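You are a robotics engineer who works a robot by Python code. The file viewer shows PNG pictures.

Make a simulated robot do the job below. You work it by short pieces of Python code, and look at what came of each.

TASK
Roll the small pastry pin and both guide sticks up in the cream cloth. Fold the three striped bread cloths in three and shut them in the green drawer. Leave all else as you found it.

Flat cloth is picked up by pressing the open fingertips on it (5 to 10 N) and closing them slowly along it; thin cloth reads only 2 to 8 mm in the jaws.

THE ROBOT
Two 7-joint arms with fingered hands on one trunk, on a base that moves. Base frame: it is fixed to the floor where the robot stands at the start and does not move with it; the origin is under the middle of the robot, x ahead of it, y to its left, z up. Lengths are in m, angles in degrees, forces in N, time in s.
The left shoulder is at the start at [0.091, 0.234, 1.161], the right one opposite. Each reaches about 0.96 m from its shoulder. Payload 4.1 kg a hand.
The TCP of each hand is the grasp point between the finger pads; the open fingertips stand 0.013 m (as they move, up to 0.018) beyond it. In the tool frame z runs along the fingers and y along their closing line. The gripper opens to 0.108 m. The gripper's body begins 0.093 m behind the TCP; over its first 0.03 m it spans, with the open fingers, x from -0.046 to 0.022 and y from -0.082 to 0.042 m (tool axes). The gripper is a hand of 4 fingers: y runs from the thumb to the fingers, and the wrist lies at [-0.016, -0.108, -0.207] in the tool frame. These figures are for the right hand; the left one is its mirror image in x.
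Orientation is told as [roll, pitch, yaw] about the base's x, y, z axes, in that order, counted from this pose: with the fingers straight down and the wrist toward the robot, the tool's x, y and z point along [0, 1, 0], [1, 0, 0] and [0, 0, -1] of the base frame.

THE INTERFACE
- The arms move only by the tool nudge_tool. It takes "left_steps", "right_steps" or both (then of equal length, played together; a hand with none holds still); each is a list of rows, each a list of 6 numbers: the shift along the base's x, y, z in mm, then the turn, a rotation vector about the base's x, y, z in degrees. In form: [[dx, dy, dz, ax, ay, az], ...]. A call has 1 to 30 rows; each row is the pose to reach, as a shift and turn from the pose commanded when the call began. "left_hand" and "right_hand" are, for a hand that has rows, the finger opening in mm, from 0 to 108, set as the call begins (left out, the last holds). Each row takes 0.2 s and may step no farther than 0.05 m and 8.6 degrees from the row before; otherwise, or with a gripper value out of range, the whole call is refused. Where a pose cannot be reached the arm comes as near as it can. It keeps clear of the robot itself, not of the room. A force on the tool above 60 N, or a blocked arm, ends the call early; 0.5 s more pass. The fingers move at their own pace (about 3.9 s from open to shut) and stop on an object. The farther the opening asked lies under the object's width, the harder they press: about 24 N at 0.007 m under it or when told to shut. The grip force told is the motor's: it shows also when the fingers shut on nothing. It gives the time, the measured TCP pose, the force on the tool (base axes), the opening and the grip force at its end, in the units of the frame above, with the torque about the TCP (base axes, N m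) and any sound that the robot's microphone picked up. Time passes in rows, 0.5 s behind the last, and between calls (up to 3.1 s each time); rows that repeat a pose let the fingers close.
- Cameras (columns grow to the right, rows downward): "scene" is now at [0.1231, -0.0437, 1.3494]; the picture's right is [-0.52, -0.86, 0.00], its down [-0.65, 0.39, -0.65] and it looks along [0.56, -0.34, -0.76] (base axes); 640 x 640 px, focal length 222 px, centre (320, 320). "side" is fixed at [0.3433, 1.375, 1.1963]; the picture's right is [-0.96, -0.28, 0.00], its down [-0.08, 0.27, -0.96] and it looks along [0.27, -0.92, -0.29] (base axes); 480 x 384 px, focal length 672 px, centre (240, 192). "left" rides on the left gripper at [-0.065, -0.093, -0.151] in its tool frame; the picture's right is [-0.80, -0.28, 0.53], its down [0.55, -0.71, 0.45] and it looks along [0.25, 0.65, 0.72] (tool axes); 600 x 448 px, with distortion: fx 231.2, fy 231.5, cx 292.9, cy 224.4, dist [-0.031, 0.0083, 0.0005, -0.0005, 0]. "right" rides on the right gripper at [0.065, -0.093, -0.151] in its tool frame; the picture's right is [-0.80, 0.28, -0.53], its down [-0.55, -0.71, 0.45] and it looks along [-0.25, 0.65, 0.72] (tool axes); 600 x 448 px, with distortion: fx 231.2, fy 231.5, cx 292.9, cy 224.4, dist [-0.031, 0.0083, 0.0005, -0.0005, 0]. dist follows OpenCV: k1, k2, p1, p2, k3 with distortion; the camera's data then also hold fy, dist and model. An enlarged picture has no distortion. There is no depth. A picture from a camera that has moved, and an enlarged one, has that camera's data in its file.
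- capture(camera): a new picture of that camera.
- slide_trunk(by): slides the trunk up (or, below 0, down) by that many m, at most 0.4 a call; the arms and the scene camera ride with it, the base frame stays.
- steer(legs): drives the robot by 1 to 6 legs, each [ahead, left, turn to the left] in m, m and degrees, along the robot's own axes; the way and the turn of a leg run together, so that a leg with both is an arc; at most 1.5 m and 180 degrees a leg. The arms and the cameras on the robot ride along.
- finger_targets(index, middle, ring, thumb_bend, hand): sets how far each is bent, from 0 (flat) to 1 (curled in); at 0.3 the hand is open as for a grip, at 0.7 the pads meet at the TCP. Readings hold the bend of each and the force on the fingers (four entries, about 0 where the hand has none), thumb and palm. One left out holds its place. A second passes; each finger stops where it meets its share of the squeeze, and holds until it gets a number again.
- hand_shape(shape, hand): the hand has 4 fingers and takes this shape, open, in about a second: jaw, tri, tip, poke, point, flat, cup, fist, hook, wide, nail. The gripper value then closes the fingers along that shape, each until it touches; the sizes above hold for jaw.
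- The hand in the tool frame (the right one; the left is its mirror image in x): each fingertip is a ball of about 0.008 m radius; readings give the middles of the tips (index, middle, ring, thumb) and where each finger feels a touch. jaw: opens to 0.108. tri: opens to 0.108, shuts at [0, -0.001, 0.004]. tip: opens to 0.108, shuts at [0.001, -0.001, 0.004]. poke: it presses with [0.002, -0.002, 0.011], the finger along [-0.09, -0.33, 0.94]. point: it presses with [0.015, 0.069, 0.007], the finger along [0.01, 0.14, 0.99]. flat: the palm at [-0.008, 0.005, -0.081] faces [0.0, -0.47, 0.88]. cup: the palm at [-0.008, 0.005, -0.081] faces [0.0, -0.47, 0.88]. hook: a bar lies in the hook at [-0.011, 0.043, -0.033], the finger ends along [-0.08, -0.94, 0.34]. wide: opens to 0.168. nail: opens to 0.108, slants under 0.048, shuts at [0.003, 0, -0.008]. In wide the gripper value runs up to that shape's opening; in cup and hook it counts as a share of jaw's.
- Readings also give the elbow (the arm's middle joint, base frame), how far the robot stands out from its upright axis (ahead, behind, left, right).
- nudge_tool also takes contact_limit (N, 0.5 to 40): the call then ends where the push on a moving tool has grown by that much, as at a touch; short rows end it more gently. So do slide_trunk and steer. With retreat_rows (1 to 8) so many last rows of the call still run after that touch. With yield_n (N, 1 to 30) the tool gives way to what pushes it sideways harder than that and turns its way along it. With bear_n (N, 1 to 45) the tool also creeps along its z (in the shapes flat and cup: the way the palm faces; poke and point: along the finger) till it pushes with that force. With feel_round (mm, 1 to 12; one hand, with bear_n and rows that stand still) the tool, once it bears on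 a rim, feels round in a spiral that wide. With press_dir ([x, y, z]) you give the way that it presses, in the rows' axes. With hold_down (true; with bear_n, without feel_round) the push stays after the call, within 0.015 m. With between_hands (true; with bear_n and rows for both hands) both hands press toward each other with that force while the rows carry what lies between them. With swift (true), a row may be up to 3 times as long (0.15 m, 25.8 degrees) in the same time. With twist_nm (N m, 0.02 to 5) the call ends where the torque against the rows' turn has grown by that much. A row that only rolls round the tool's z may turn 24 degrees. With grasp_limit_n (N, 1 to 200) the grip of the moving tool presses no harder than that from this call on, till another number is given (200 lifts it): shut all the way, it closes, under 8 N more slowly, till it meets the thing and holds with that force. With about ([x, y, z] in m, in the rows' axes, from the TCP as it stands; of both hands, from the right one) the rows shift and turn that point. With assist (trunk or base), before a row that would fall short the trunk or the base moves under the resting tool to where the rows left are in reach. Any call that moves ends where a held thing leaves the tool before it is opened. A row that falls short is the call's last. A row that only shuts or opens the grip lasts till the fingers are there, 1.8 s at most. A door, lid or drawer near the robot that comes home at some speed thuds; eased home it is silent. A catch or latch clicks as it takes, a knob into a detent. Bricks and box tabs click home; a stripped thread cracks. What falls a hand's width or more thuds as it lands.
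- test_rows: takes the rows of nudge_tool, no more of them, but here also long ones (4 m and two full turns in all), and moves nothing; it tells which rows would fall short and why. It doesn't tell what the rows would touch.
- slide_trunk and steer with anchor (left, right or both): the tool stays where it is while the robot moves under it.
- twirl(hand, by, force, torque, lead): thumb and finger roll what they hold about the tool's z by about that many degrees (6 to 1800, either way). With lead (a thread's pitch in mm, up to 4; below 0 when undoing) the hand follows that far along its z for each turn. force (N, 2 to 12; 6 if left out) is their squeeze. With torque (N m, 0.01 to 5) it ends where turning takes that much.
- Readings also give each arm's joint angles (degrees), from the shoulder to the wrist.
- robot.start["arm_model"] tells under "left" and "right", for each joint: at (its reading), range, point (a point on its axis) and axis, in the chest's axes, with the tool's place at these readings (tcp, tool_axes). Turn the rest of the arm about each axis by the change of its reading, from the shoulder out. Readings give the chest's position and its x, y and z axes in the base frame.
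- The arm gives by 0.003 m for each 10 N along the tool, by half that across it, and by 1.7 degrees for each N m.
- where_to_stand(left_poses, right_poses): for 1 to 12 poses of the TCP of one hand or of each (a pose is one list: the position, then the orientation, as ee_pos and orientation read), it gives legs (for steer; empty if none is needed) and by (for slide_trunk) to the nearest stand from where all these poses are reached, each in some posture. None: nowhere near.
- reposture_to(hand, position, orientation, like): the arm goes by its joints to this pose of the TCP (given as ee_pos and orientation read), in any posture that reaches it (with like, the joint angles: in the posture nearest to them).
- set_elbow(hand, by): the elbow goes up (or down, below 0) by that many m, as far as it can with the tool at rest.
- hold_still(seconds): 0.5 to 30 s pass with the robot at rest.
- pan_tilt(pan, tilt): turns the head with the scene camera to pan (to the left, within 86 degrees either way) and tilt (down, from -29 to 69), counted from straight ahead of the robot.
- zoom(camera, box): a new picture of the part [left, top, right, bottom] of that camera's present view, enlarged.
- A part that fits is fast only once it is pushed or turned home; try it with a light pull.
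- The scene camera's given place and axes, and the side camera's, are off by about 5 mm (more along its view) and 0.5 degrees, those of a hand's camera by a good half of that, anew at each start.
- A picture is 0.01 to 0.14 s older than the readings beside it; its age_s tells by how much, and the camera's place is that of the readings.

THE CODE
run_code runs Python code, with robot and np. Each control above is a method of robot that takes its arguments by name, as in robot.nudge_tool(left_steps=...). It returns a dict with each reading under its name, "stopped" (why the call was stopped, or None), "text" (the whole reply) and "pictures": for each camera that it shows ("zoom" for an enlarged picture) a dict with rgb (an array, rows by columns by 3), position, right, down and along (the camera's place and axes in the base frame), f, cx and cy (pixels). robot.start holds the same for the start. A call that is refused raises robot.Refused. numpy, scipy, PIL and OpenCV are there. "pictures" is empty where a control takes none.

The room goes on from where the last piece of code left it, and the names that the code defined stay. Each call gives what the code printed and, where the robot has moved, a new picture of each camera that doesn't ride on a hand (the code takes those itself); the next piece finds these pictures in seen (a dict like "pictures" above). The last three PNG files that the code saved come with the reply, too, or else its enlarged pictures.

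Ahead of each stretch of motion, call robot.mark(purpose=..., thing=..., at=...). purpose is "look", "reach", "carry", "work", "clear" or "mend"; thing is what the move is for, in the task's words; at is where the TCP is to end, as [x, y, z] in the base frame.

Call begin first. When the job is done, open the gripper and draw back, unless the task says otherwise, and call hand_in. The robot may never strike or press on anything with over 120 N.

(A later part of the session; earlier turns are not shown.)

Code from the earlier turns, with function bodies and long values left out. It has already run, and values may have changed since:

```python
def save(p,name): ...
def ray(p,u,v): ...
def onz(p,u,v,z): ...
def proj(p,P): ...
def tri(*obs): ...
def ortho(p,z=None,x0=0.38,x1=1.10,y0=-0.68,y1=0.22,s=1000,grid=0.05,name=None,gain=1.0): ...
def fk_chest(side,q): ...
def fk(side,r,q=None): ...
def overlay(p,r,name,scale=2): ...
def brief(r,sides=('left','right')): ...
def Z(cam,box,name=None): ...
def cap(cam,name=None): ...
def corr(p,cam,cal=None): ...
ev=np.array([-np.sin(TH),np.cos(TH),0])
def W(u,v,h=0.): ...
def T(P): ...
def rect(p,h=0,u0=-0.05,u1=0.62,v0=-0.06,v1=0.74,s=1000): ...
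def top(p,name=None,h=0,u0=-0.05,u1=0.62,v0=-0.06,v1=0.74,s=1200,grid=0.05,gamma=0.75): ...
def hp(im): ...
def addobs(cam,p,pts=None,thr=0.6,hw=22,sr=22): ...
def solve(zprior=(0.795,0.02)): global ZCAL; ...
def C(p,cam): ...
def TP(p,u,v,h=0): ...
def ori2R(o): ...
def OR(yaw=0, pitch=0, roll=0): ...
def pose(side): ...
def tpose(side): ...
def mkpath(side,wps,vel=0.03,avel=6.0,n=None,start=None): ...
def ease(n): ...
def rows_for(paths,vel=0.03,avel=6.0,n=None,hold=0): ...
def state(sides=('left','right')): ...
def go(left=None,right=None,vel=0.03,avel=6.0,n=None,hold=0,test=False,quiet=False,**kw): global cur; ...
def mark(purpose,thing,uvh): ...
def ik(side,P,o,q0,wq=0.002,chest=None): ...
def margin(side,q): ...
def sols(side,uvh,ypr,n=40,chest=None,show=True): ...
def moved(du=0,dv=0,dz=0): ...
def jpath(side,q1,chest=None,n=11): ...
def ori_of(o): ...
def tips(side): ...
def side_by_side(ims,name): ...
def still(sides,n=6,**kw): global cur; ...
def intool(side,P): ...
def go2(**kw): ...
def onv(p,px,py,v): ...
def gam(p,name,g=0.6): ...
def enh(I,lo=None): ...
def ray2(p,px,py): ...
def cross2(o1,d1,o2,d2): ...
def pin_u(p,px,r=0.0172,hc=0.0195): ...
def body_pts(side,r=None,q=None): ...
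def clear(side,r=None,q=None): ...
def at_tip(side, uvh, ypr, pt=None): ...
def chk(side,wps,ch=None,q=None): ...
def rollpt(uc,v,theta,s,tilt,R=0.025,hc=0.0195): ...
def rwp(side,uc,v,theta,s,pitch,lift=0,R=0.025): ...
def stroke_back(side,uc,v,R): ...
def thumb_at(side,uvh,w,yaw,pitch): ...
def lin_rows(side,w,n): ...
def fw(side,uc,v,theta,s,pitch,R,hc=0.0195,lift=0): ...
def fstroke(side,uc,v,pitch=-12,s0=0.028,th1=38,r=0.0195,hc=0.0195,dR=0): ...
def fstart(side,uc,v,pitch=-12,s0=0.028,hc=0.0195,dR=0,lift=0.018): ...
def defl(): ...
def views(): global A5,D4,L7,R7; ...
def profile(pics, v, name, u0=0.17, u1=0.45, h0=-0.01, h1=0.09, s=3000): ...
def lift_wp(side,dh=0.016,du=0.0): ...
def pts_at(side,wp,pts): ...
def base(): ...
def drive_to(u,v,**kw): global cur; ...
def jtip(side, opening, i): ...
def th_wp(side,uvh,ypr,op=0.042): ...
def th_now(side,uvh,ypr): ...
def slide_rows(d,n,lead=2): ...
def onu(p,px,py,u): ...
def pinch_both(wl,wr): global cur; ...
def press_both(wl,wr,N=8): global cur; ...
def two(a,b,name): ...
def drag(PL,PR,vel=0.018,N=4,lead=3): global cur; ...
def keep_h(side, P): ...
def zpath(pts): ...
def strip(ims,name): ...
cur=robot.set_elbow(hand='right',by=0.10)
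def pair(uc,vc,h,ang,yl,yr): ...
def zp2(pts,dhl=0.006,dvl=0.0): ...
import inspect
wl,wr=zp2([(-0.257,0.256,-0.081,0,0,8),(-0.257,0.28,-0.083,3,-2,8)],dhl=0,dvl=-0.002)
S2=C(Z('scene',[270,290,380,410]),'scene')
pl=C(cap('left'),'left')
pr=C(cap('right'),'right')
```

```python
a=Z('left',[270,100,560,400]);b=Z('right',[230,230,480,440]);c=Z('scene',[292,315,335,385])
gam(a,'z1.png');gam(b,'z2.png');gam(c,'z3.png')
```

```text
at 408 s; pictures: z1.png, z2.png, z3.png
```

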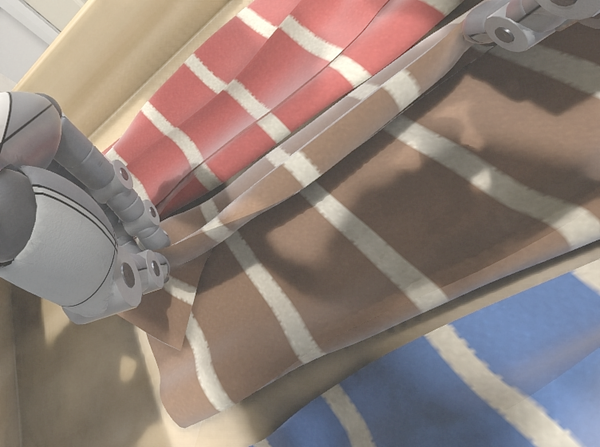

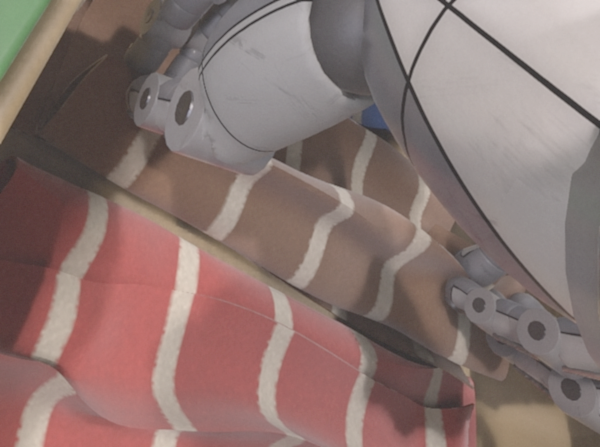

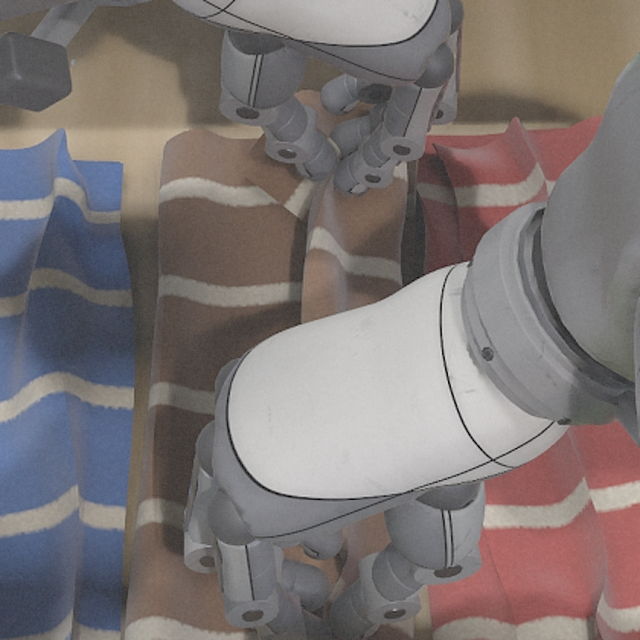

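```python
import linecache
mark('mend','free the tucked hem of the brown striped cloth',(-0.257,0.305,-0.052))
wl,wr=zp2([(-0.257,0.284,-0.062,6,-5,8),(-0.257,0.305,-0.052,10,-10,8)],dhl=0,dvl=-0.002)
go2(left=wl,right=wr,vel=0.008)
S2=C(Z('scene',[270,290,380,410]),'scene')
pl=C(cap('left'),'left');pr=C(cap('right'),'right')
a=Z('left',[270,100,560,400]);b=Z('right',[230,230,480,440])
two(a,b,'z2.png')
strip([top(p,None,h=-0.11,u0=-0.32,u1=0.02,v0=0.18,v1=0.39,s=2000,grid=0.02) for p in (S2,pl,pr)],'z3.png')
gam(S2,'z1.png')
```

```text
t 409.8 stopped: None
  left uvh [-0.0625  0.3034 -0.0519] ypr [-90.3  10.    8.3] F [-0.8 -0.9 -0.3] w 0.0017 gf 14.8 ff [0.0, 0.0, 0.0, 0.1, 0.0, 0.0]
    q [55.1, 33.7, -62.1, 95.1, 68.6, -63.3, -28.0] elbow [-0.296  0.641  0.186]
  right uvh [-0.2575  0.3053 -0.0523] ypr [89.9 -9.9 -0.2] F [ 0.6 -0.  -1.6] w 0.0055 gf 14.3 ff [0.1, 0.0, 0.1, 0.0, 0.0, 0.0]
    q [42.5, 39.1, -68.7, 122.8, 57.7, -47.3, -7.1] elbow [-0.366 -0.158  0.136]
  >> ["left joints allow a turn about the tool's z of: [160.0, -70.0]", "right joints allow a turn about the tool's z of: [120.0, -80.0]"]
at 410 s; pictures: scene, side, z2.png, z3.png, z1.png
```

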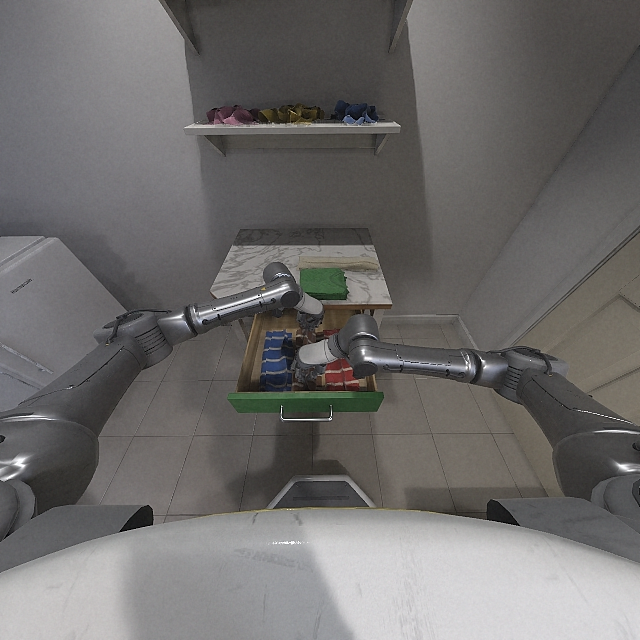

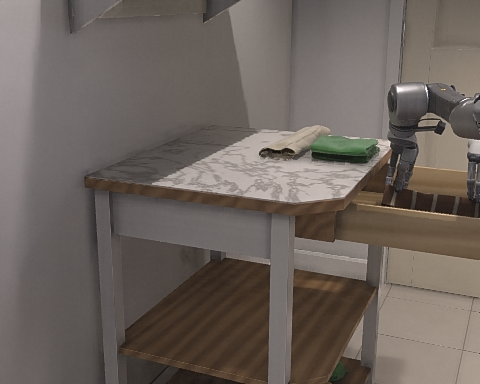

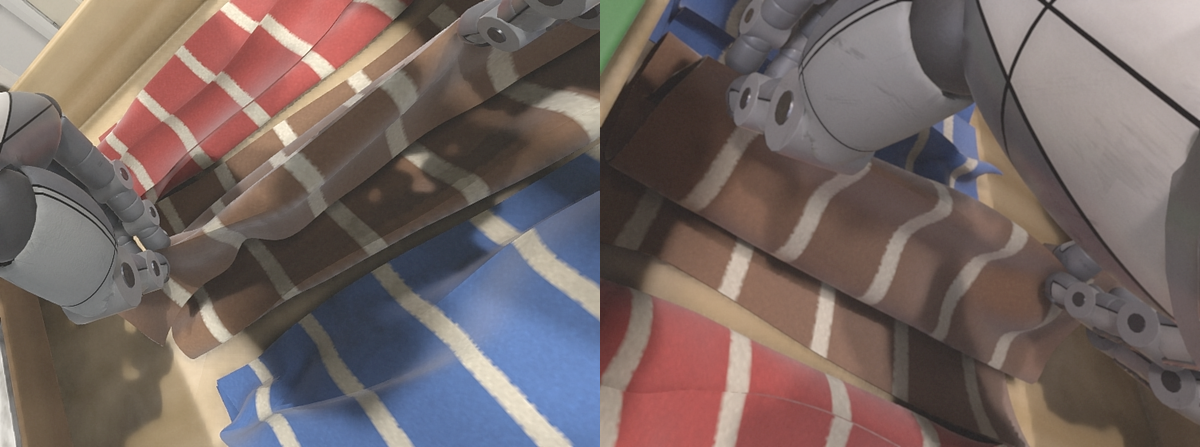

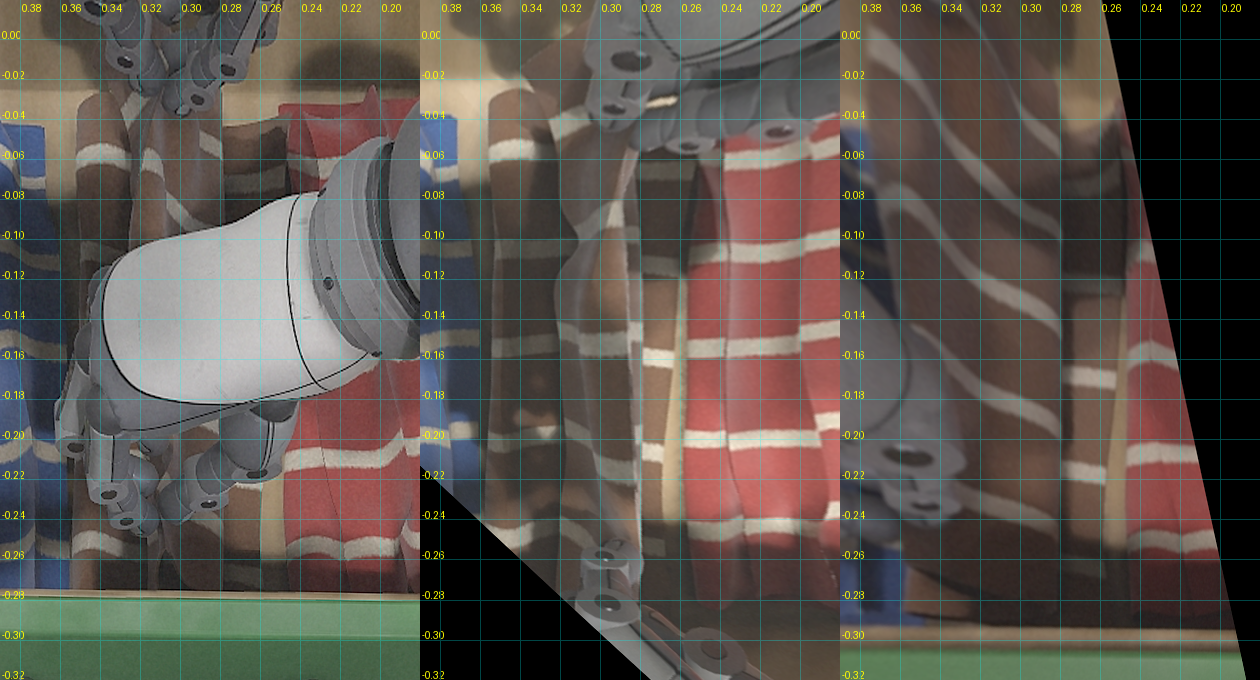

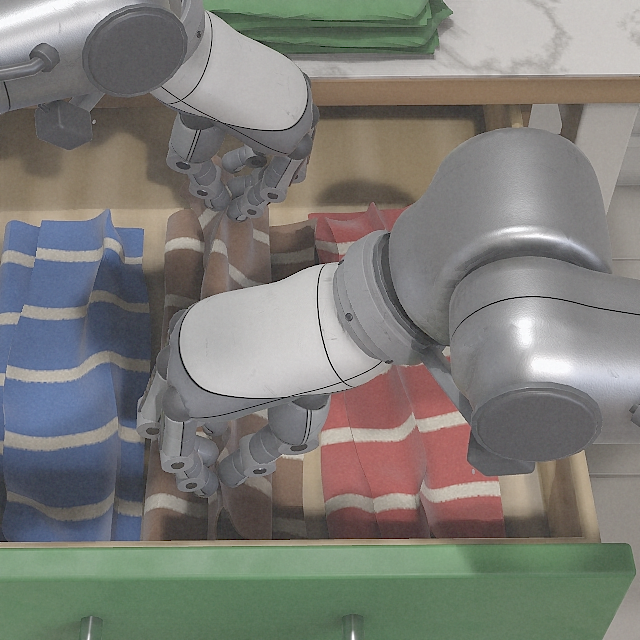

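```python
mark('work','fold the brown striped cloth in three',(-0.257,0.276,-0.086))
wl,wr=zp2([(-0.257,0.305,-0.061,11,-11,8),(-0.257,0.291,-0.071,9,-8,8),(-0.257,0.276,-0.084,4,-3,8)],dhl=0,dvl=-0.002)
go2(left=wl,right=wr,vel=0.007)
def lookd(h=-0.108):
    global S2,pl,pr
    S2=C(Z('scene',[270,290,380,410]),'scene')
    pl=C(cap('left'),'left');pr=C(cap('right'),'right')
    a=Z('left',[270,100,560,400]);b=Z('right',[230,230,480,440])
    two(a,b,'z2.png')
    strip([top(p,None,h=h,u0=-0.32,u1=0.02,v0=0.18,v1=0.39,s=2000,grid=0.02) for p in (S2,pl,pr)],'z3.png')
    gam(S2,'z1.png')
lookd()
```

```text
t 412.8 stopped: None
  left uvh [-0.0622  0.2741 -0.0845] ypr [-90.    4.1   7.7] F [-2.  -1.  -0.9] w 0.0017 gf 14.6 ff [0.1, 0.0, 0.1, 0.1, 0.0, 0.0]
    q [52.1, 30.1, -61.4, 90.3, 68.9, -57.2, -31.5] elbow [-0.305  0.625  0.161]
  right uvh [-0.2568  0.2757 -0.0841] ypr [89.9 -3.   0.2] F [-2.  -0.1 -0.4] w 0.0055 gf 15.1 ff [0.0, 0.0, 0.0, 0.0, 0.0, 0.0]
    q [43.0, 40.0, -71.4, 121.1, 56.9, -50.9, -7.3] elbow [-0.367 -0.163  0.14 ]
  >> ["left joints allow a turn about the tool's z of: [150.0, -70.0]", "right joints allow a turn about the tool's z of: [130.0, -80.0]"]
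at 413 s; pictures: scene, side, z2.png, z3.png, z1.png
```

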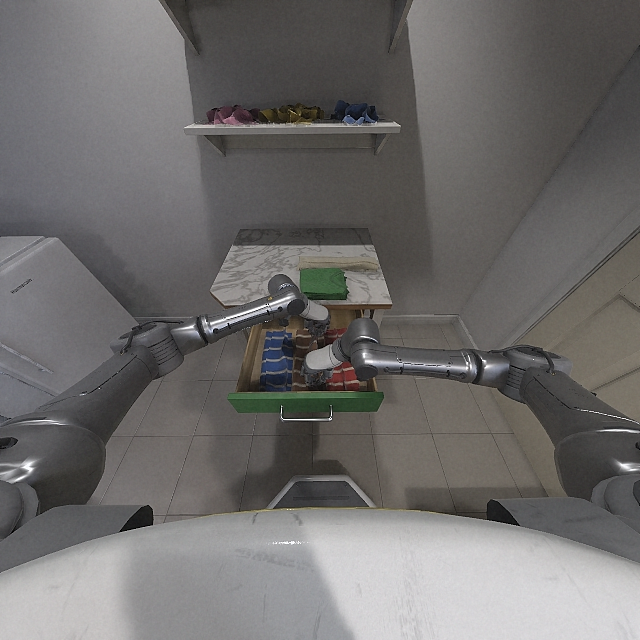

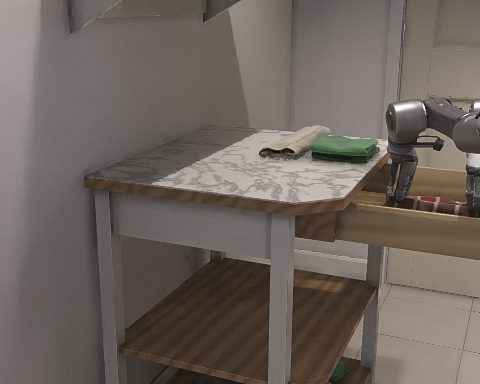

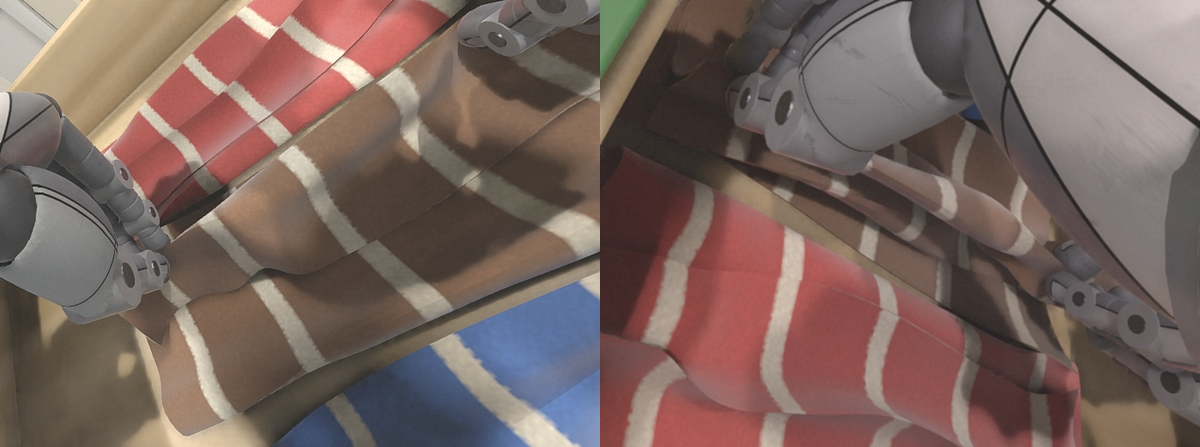

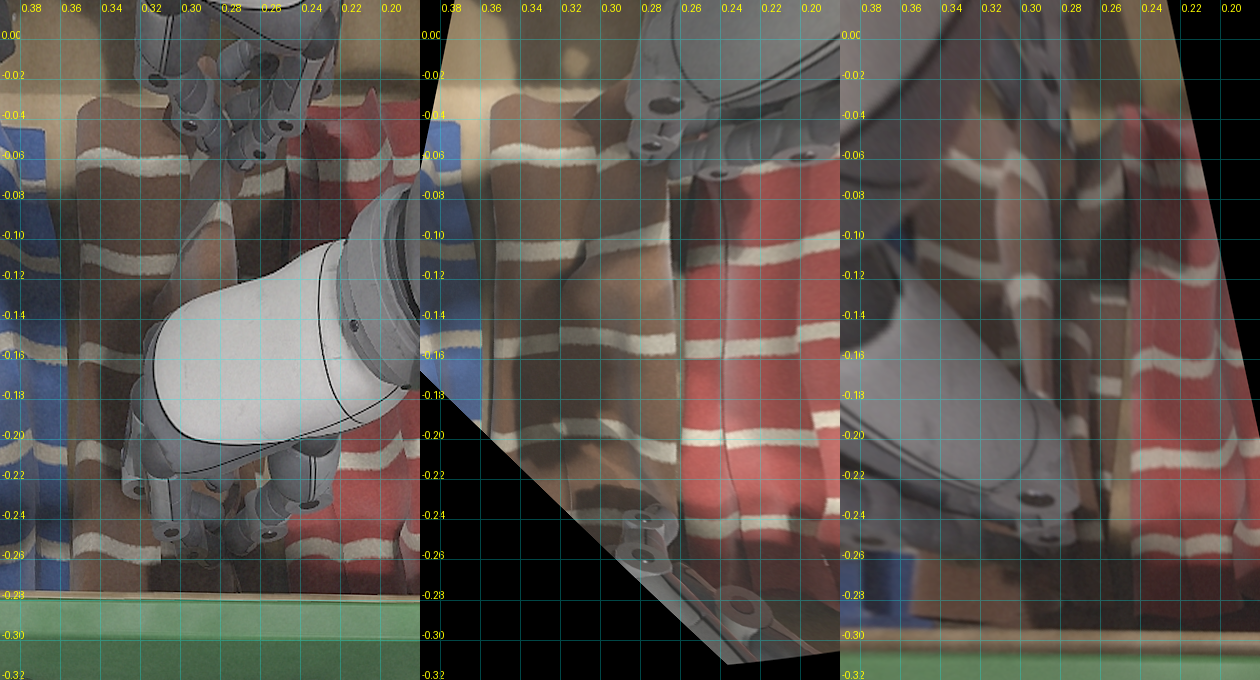

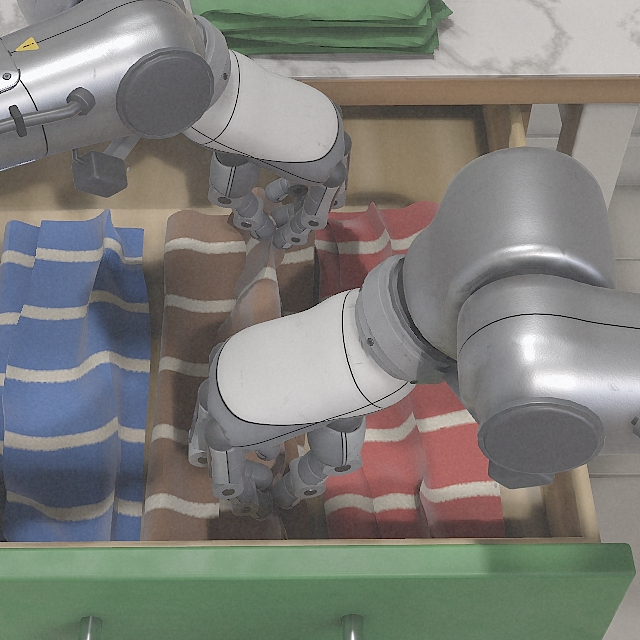

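```python
mark('work','smooth out the top third of the brown striped cloth',(-0.257,0.293,-0.1))
wl,wr=zp2([(-0.257,0.279,-0.097,0,0,8)],dhl=0,dvl=-0.002)
go2(left=wl,right=wr,vel=0.007)
still(['left','right'],n=3,bear_n=4,press_dir=[0,0,-1])
print(tips('left'),tips('right'))
```

```text
t 414.1 stopped: None
  left uvh [-0.0624  0.277  -0.0968] ypr [-90.    0.1   7.8] F [-2.6 -0.7  0.4] w 0.0017 gf 14.7 ff [0.0, 0.0, 0.1, 0.0, 0.0, 0.1]
    q [49.7, 30.6, -60.0, 89.5, 71.2, -53.7, -35.6] elbow [-0.314  0.632  0.15 ]
  right uvh [-0.2565  0.2795 -0.0964] ypr [90.  -0.1 -0.1] F [ 1.3 -2.3  1.6] w 0.0055 gf 15.2 ff [0.0, 0.1, 0.0, 0.0, 0.0, 0.1]
    q [43.5, 38.0, -72.8, 119.4, 54.8, -53.1, -5.9] elbow [-0.361 -0.151  0.136]
  >> ["left joints allow a turn about the tool's z of: [150.0, -70.0]", "right joints allow a turn about the tool's z of: [130.0, -80.0]"]
t 415.2 stopped: None
  left uvh [-0.0623  0.2767 -0.1012] ypr [-90.    0.1   7.9] F [-2.3 -0.3  0.5] w 0.0017 gf 15.4 ff [0.1, 0.1, 0.0, 0.0, 0.0, 0.1]
    q [49.5, 30.3, -60.2, 88.9, 71.1, -53.3, -36.0] elbow [-0.315  0.631  0.148]
  right uvh [-0.2566  0.2795 -0.0977] ypr [90.  -0.1 -0.1] F [ 1.6 -2.1  2.8] w 0.0055 gf 15.2 ff [0.0, 0.0, 0.0, 0.1, 0.0, 0.0]
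    q [43.4, 37.9, -72.8, 119.3, 54.7, -53.0, -6.0] elbow [-0.362 -0.151  0.135]
[[-0.07    0.2717 -0.1063]
 [-0.0514  0.2727 -0.1037]
 [-0.0343  0.2768 -0.0977]
 [-0.0626  0.2844 -0.1025]] [[-0.2645  0.2885 -0.1021]
 [-0.2467  0.288  -0.1019]
 [-0.2303  0.2845 -0.0978]
 [-0.2583  0.2738 -0.098 ]]
at 415 s; pictures: scene, side
```

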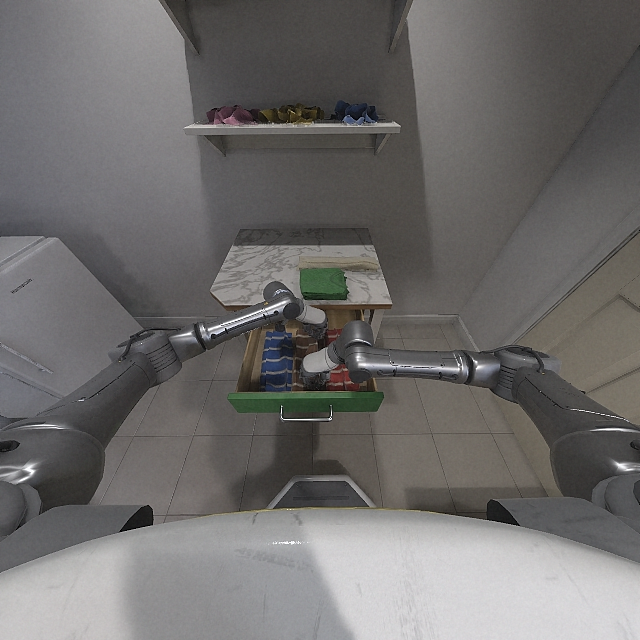

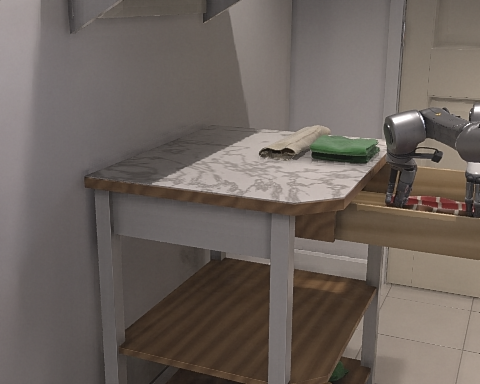

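```python
still(['left','right'],n=2,bear_n=6,press_dir=[0,0,-1])
d=ev*14.0
rows=[[float(d[0]*k),float(d[1]*k),0,0,0,0] for k in np.linspace(0.1,1,8)]
cur=robot.nudge_tool(left_steps=rows,right_steps=rows,left_hand=40,right_hand=40,bear_n=5,press_dir=[0,0,-1]);state()
print(tips('left'),tips('right'))
lookd()
```

```text
t 416.3 stopped: None
  left uvh [-0.0623  0.2766 -0.1048] ypr [-90.    0.1   7.9] F [-2.8 -0.8  0.7] w 0.0017 gf 15.1 ff [0.1, 0.1, 0.0, 0.0, 0.0, 0.0]
    q [49.3, 30.1, -60.3, 88.4, 71.1, -53.1, -36.4] elbow [-0.316  0.63   0.146]
  right uvh [-0.2565  0.2796 -0.0989] ypr [90.  -0.1 -0.1] F [ 1.8 -0.8  2.9] w 0.0055 gf 14.7 ff [0.1, 0.1, 0.0, 0.0, 0.0, 0.0]
    q [43.3, 37.9, -72.9, 119.1, 54.6, -52.9, -6.1] elbow [-0.362 -0.15   0.135]
t 418.3 stopped: None
  left uvh [-0.062   0.291  -0.1113] ypr [-90.    0.1   7.9] F [-2.  -0.7 -0.2] w 0.0414 gf 0.1 ff [0.0, 0.0, 0.1, 0.0, 0.0, 0.0]
    q [48.4, 31.3, -60.0, 88.5, 72.0, -52.7, -38.1] elbow [-0.32   0.638  0.145]
  right uvh [-0.2571  0.2937 -0.1059] ypr [90.  0.  0.] F [-1.1 -2.7  1.2] w 0.0399 gf 0.0 ff [0.0, 0.1, 0.0, 0.1, 0.0, 0.0]
    q [43.3, 35.6, -73.5, 117.4, 53.4, -53.1, -5.5] elbow [-0.359 -0.137  0.127]
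[[-0.0704  0.2626 -0.1169]
 [-0.0534  0.2643 -0.1148]
 [-0.0339  0.2633 -0.1074]
 [-0.0592  0.319  -0.1131]] [[-0.2654  0.3208 -0.11  ]
 [-0.2473  0.3222 -0.1101]
 [-0.2303  0.3219 -0.1068]
 [-0.2554  0.2661 -0.1088]]
at 419 s; pictures: scene, side, z2.png, z3.png, z1.png
```

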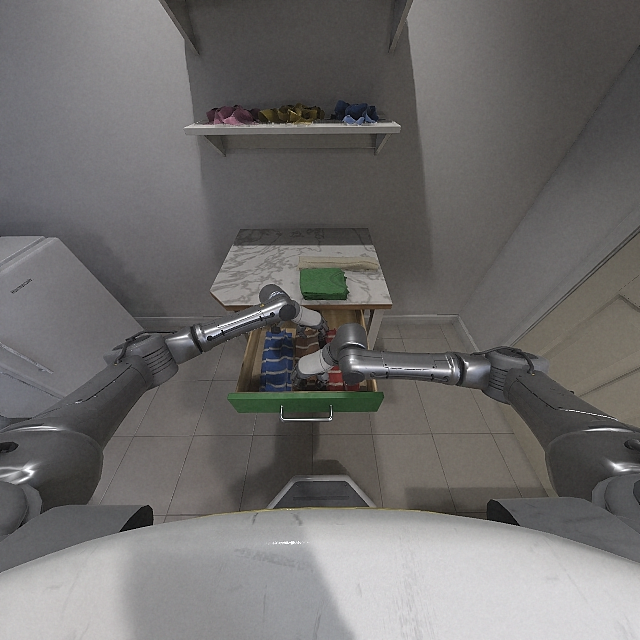

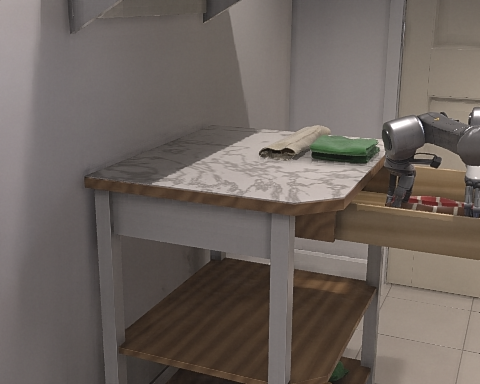

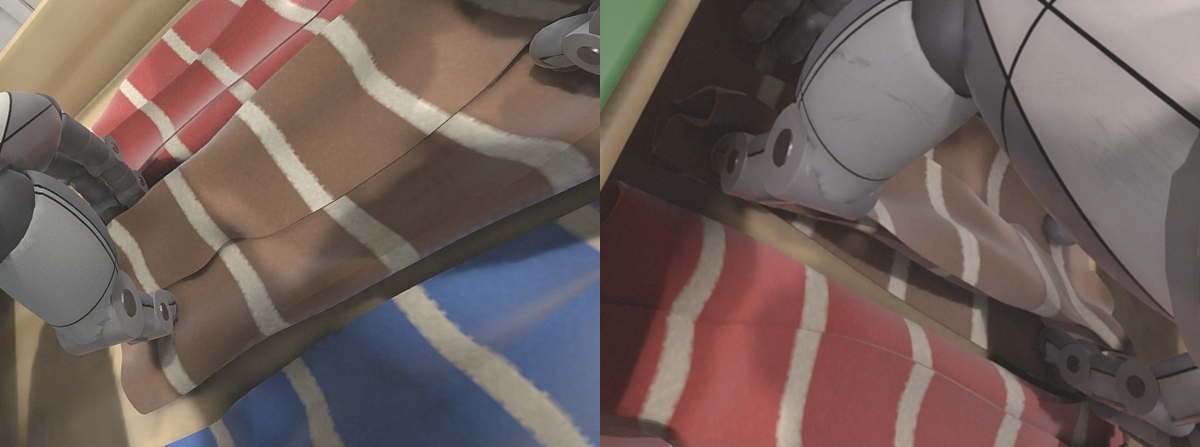

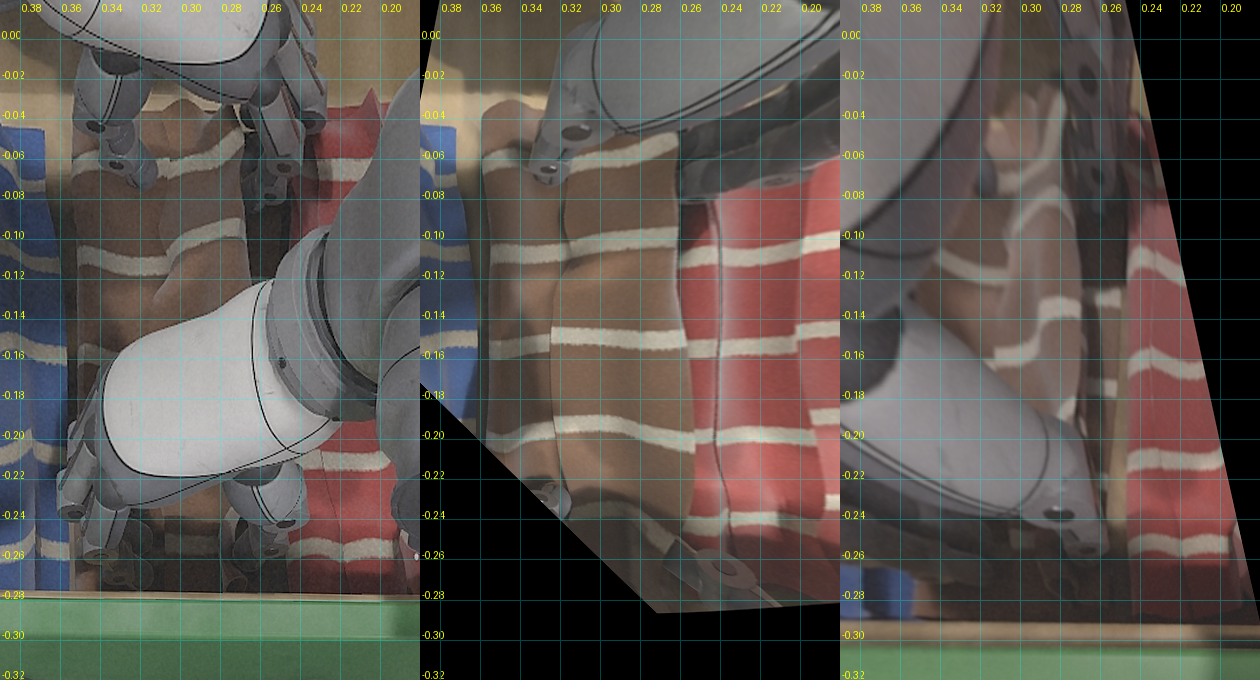

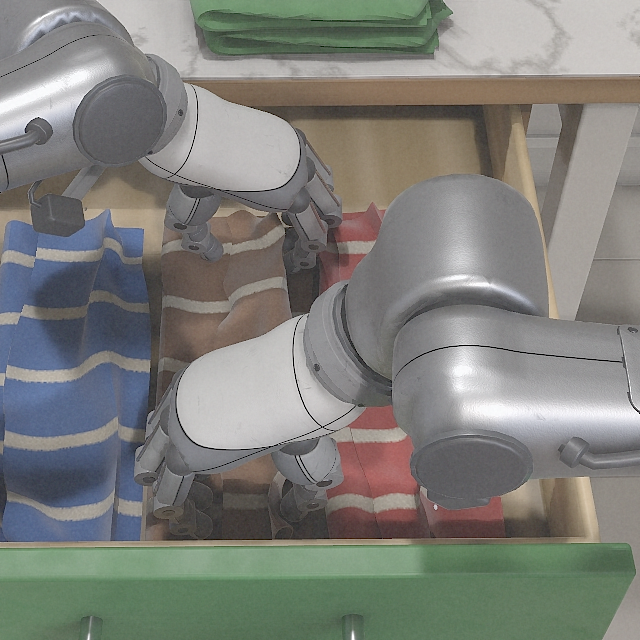

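```python
mark('work','smooth out the top third of the brown striped cloth',(-0.257,0.2885,-0.113))
go2(left=[(-0.062,0.290,-0.094,-90,-1,8)],right=[(-0.257,0.293,-0.091,90,0,0)],vel=0.018)
go2(left=[(-0.063,0.286,-0.094,-90,-3,7),(-0.063,0.285,-0.095,-90,-4,7),(-0.063,0.285,-0.111,-90,-4,7)],right=[(-0.257,0.289,-0.091,90,0,0),(-0.257,0.2885,-0.093,90,0,0),(-0.257,0.2885,-0.109,90,0,0)],vel=0.006,left_hand=29,right_hand=24)
still(['left','right'],n=5,bear_n=7,press_dir=[0,0,-1])
print(tips('left'),tips('right'))
lookd(-0.118)
```

```text
t 419.5 stopped: None
  left uvh [-0.0616  0.2904 -0.0941] ypr [-90.   -0.9   8.3] F [-1.1  0.6 -1.4] w 0.0414 gf 0.0 ff [0.0, 0.1, 0.1, 0.0, 0.1, 0.1]
    q [48.7, 32.4, -59.0, 90.7, 72.4, -53.1, -37.2] elbow [-0.32   0.644  0.15 ]
  right uvh [-0.2565  0.2927 -0.091 ] ypr [90.  -0.1 -0.1] F [-0.4  0.4 -2.6] w 0.0399 gf 0.2 ff [0.1, 0.0, 0.0, 0.0, 0.0, 0.0]
    q [44.2, 36.3, -72.7, 119.1, 54.2, -54.2, -4.5] elbow [-0.356 -0.14   0.134]
  >> ["left joints allow a turn about the tool's z of: [160.0, -70.0]", "right joints allow a turn about the tool's z of: [120.0, -80.0]"]
t 421.1 stopped: None
  left uvh [-0.0628  0.2841 -0.1106] ypr [-90.   -4.2   6.8] F [-0.9 -1.2  1.4] w 0.0281 gf 5.1 ff [0.0, 0.0, 0.1, 0.1, 0.1, 0.1]
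    q [47.3, 31.0, -57.9, 87.3, 76.3, -51.1, -41.9] elbow [-0.325  0.639  0.14 ]
  right uvh [-0.2572  0.2882 -0.1093] ypr [90.   0.  -0.1] F [ 0.  -1.4  2.4] w 0.0229 gf 4.5 ff [0.1, 0.1, 0.0, 0.1, 0.0, 0.1]
    q [42.9, 36.2, -73.5, 117.4, 53.6, -52.6, -6.2] elbow [-0.362 -0.141  0.127]
  >> ["left joints allow a turn about the tool's z of: [150.0, -70.0]", "right joints allow a turn about the tool's z of: [130.0, -90.0]"]
t 422.6 stopped: None
  left uvh [-0.0628  0.2839 -0.1121] ypr [-90.   -4.1   6.9] F [-0.4 -1.9  6.8] w 0.0231 gf 0.6 ff [0.0, 0.1, 0.0, 0.0, 0.1, 0.1]
    q [47.3, 30.8, -58.0, 87.0, 76.2, -51.0, -42.0] elbow [-0.325  0.637  0.139]
  right uvh [-0.2575  0.2891 -0.1107] ypr [90.  -0.2 -0.1] F [ 0.3 -1.   7. ] w 0.021 gf 0.8 ff [0.1, 0.1, 0.0, 0.1, 0.1, 0.0]
    q [42.8, 36.1, -73.6, 117.1, 53.5, -52.4, -6.4] elbow [-0.363 -0.141  0.126]
[[-0.0702  0.264  -0.1154]
 [-0.0522  0.2665 -0.1131]
 [-0.0347  0.2711 -0.1077]
 [-0.0636  0.2998 -0.1153]] [[-0.265   0.3062 -0.1147]
 [-0.2476  0.3053 -0.1131]
 [-0.2306  0.3026 -0.1117]
 [-0.2575  0.2733 -0.1129]]
at 423 s; pictures: scene, side, z2.png, z3.png, z1.png
```

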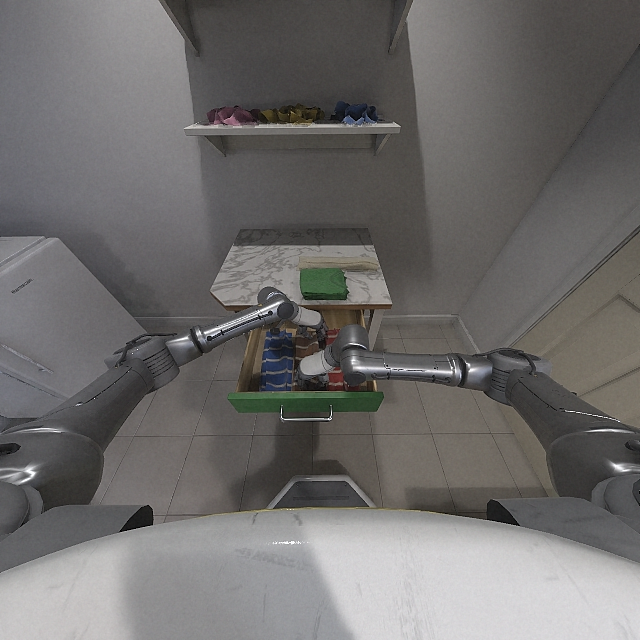

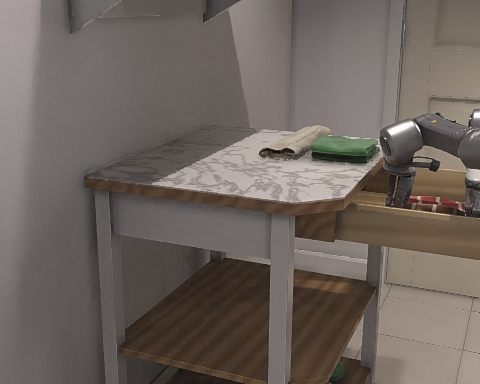

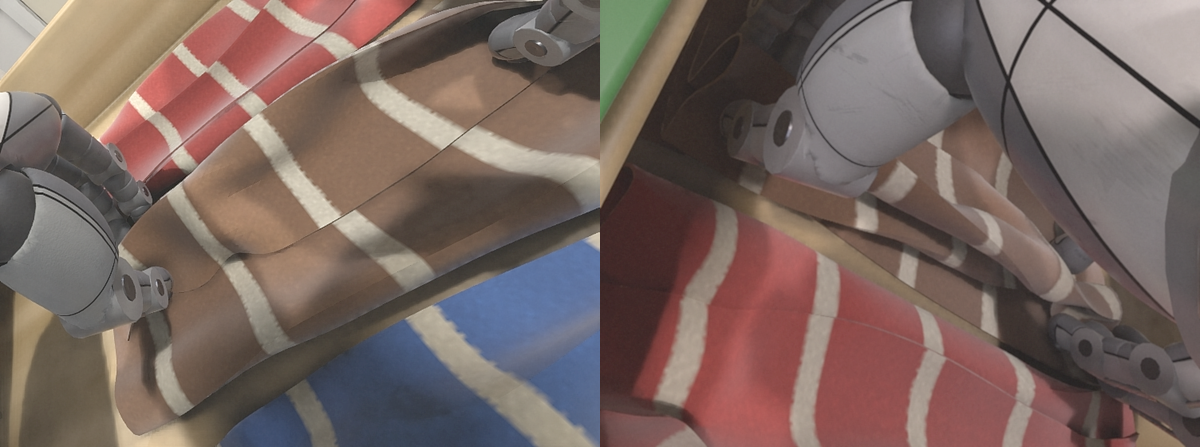

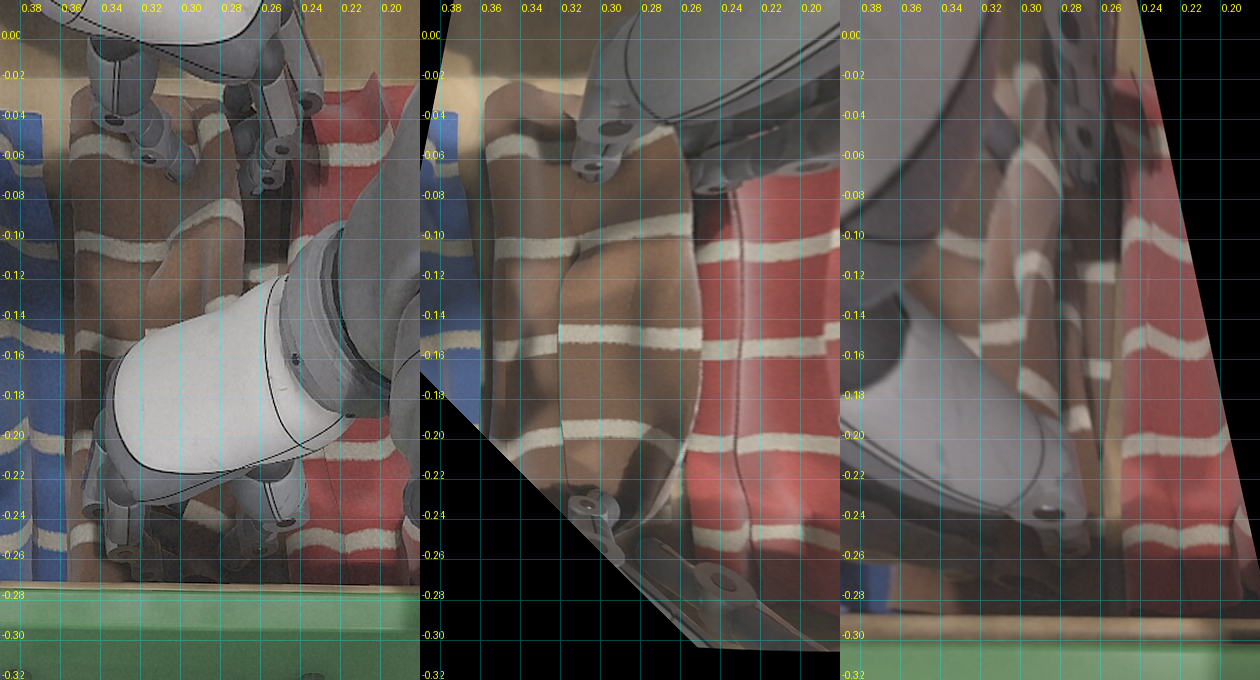

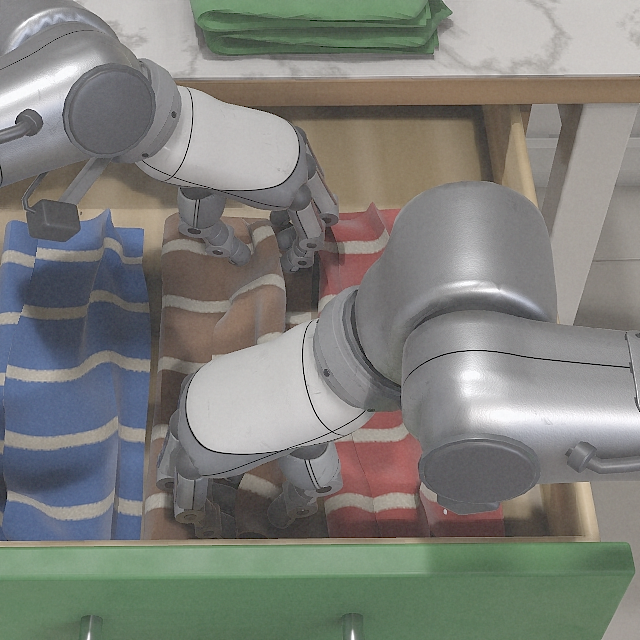

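```python
d=ev*15.0
rows=[[float(d[0]*k),float(d[1]*k),0,0,0,0] for k in np.linspace(0.17,1,6)]
cur=robot.nudge_tool(left_steps=rows,right_steps=rows,left_hand=57,right_hand=54,bear_n=6,press_dir=[0,0,-1]);state()
print(tips('left'),tips('right'))
lookd(-0.118)
```

```text
t 424.3 stopped: None
  left uvh [-0.0636  0.2985 -0.111 ] ypr [-90.   -3.8   7. ] F [-0.6 -2.6  6.8] w 0.0603 gf 0.1 ff [0.0, 0.0, 0.0, 0.0, 0.0, 0.0]
    q [46.8, 32.4, -57.5, 88.0, 77.0, -51.3, -42.9] elbow [-0.328  0.648  0.141]
  right uvh [-0.2574  0.3037 -0.1108] ypr [90.  -0.5 -0.1] F [-0.3 -3.8  6.9] w 0.055 gf 0.1 ff [0.0, 0.1, 0.0, 0.0, 0.0, 0.0]
    q [43.1, 34.1, -73.7, 115.9, 52.8, -52.5, -5.6] elbow [-0.359 -0.128  0.122]
[[-0.0717  0.2627 -0.1144]
 [-0.0533  0.2613 -0.1106]
 [-0.0358  0.2629 -0.1045]
 [-0.0591  0.3369 -0.116 ]] [[-0.2657  0.3391 -0.1152]
 [-0.2471  0.3393 -0.1142]
 [-0.2304  0.3386 -0.1124]
 [-0.2544  0.269  -0.1146]]
at 424 s; pictures: scene, side, z2.png, z3.png, z1.png
```

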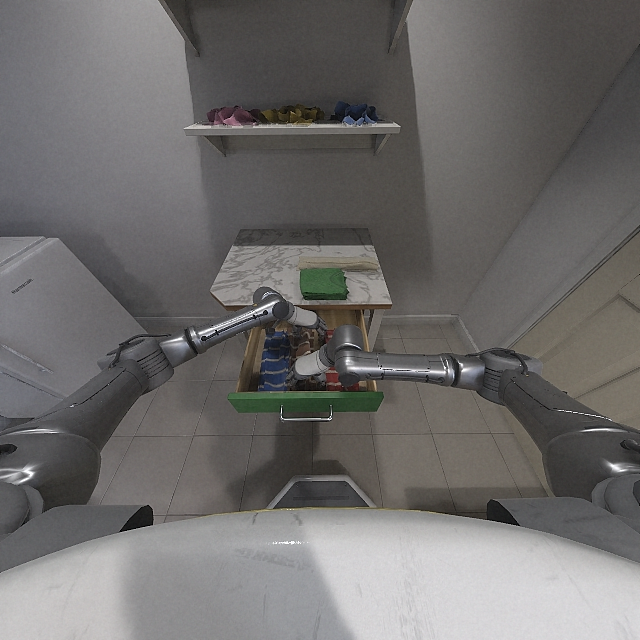

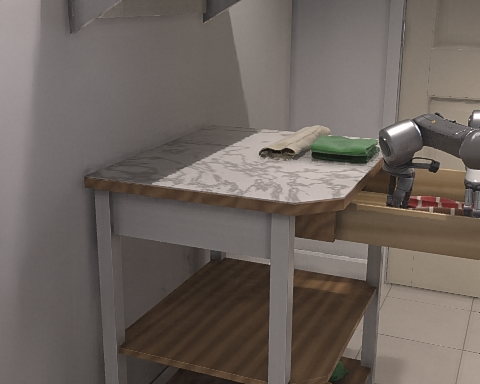

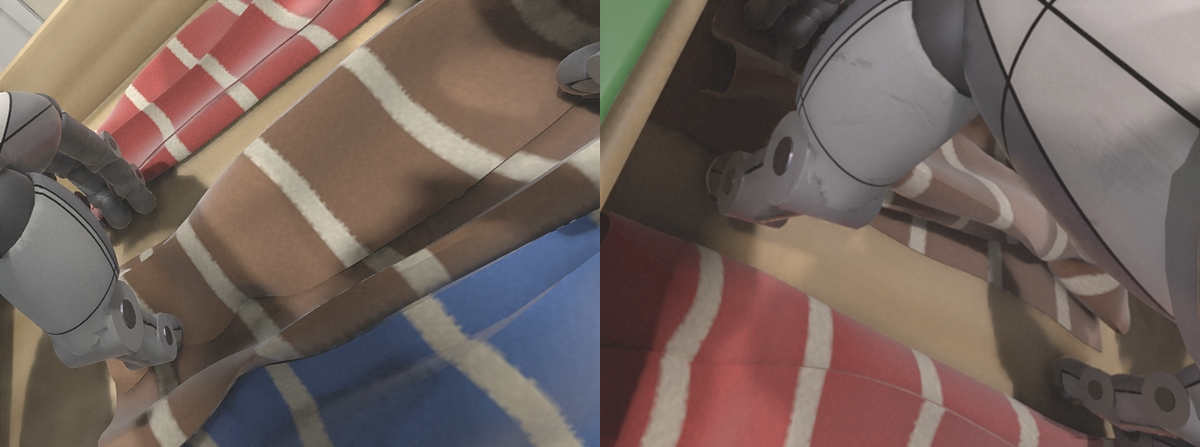

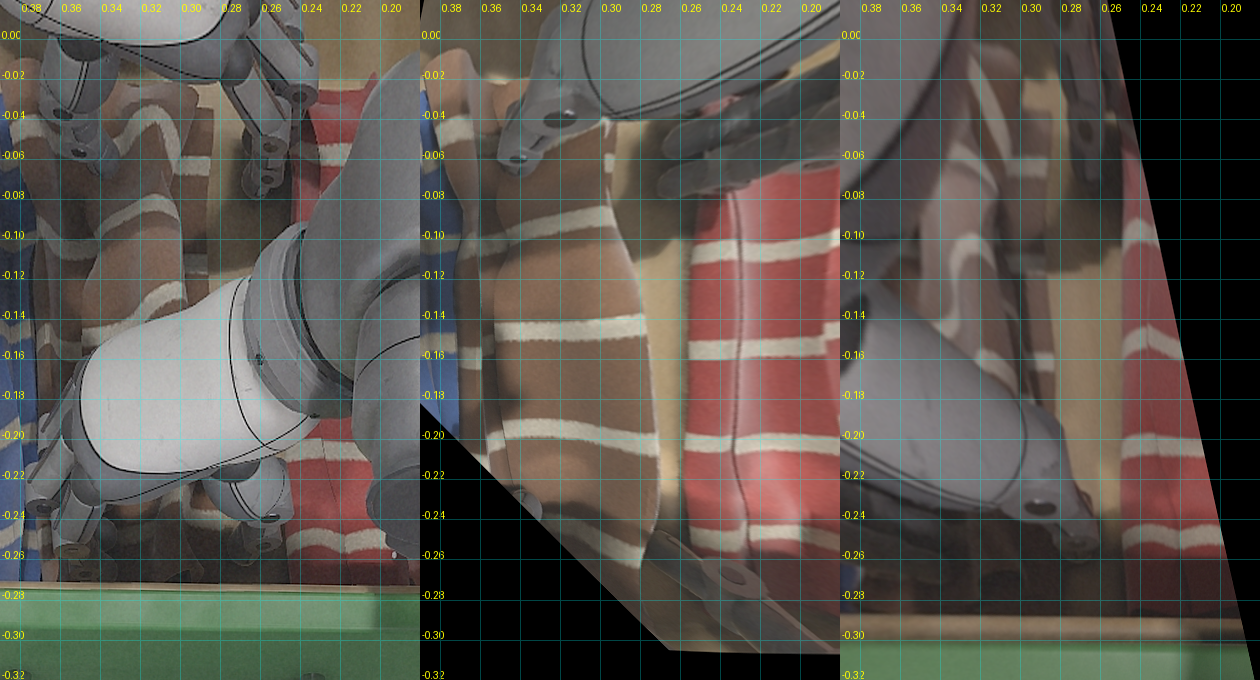

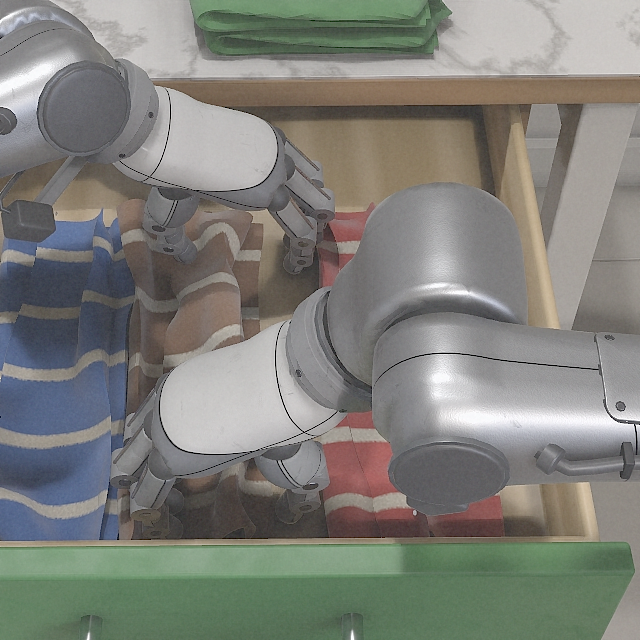

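```python
mark('mend','draw the brown striped cloth back into its place',(-0.257,0.284,-0.108))
pl0,el=tpose('left');pr0,er=tpose('right')
wl=[(pl0[0],pl0[1]-0.003,pl0[2]+0.003,-90,-9,7),(pl0[0],pl0[1]-0.020,pl0[2]+0.003,-90,-9,7)]
wr=[(pr0[0],pr0[1]-0.003,pr0[2]+0.003,90,5,0),(pr0[0],pr0[1]-0.020,pr0[2]+0.003,90,5,0)]
go2(left=wl,right=wr,vel=0.004,avel=2.5,bear_n=6,press_dir=[0,0,-1],left_hand=47,right_hand=42)
print(tips('left'),tips('right'))
lookd(-0.118)
```

```text
t 426.4 stopped: None
  left uvh [-0.0629  0.2807 -0.1082] ypr [-89.9  -8.9   6.8] F [-1.   0.5  6.3] w 0.0462 gf 0.1 ff [0.1, 0.0, 0.0, 0.0, 0.0, 0.0]
    q [45.7, 31.1, -55.4, 86.6, 80.6, -49.2, -46.5] elbow [-0.331  0.642  0.134]
  right uvh [-0.2576  0.2863 -0.1084] ypr [89.9  4.7  0.1] F [1.  1.3 6. ] w 0.0435 gf 0.1 ff [0.0, 0.0, 0.1, 0.0, 0.0, 0.1]
    q [45.0, 34.8, -74.7, 117.1, 53.0, -57.4, -3.4] elbow [-0.351 -0.129  0.132]
  >> ["left joints allow a turn about the tool's z of: [150.0, -70.0]", "right joints allow a turn about the tool's z of: [120.0, -90.0]"]
[[-0.0711  0.2497 -0.1096]
 [-0.0526  0.2493 -0.1061]
 [-0.0345  0.2497 -0.1005]
 [-0.0599  0.3113 -0.1151]] [[-0.2666  0.3148 -0.115 ]
 [-0.2474  0.3153 -0.1149]
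 [-0.2301  0.3149 -0.112 ]
 [-0.2555  0.2569 -0.1086]]
at 426 s; pictures: scene, side, z2.png, z3.png, z1.png
```

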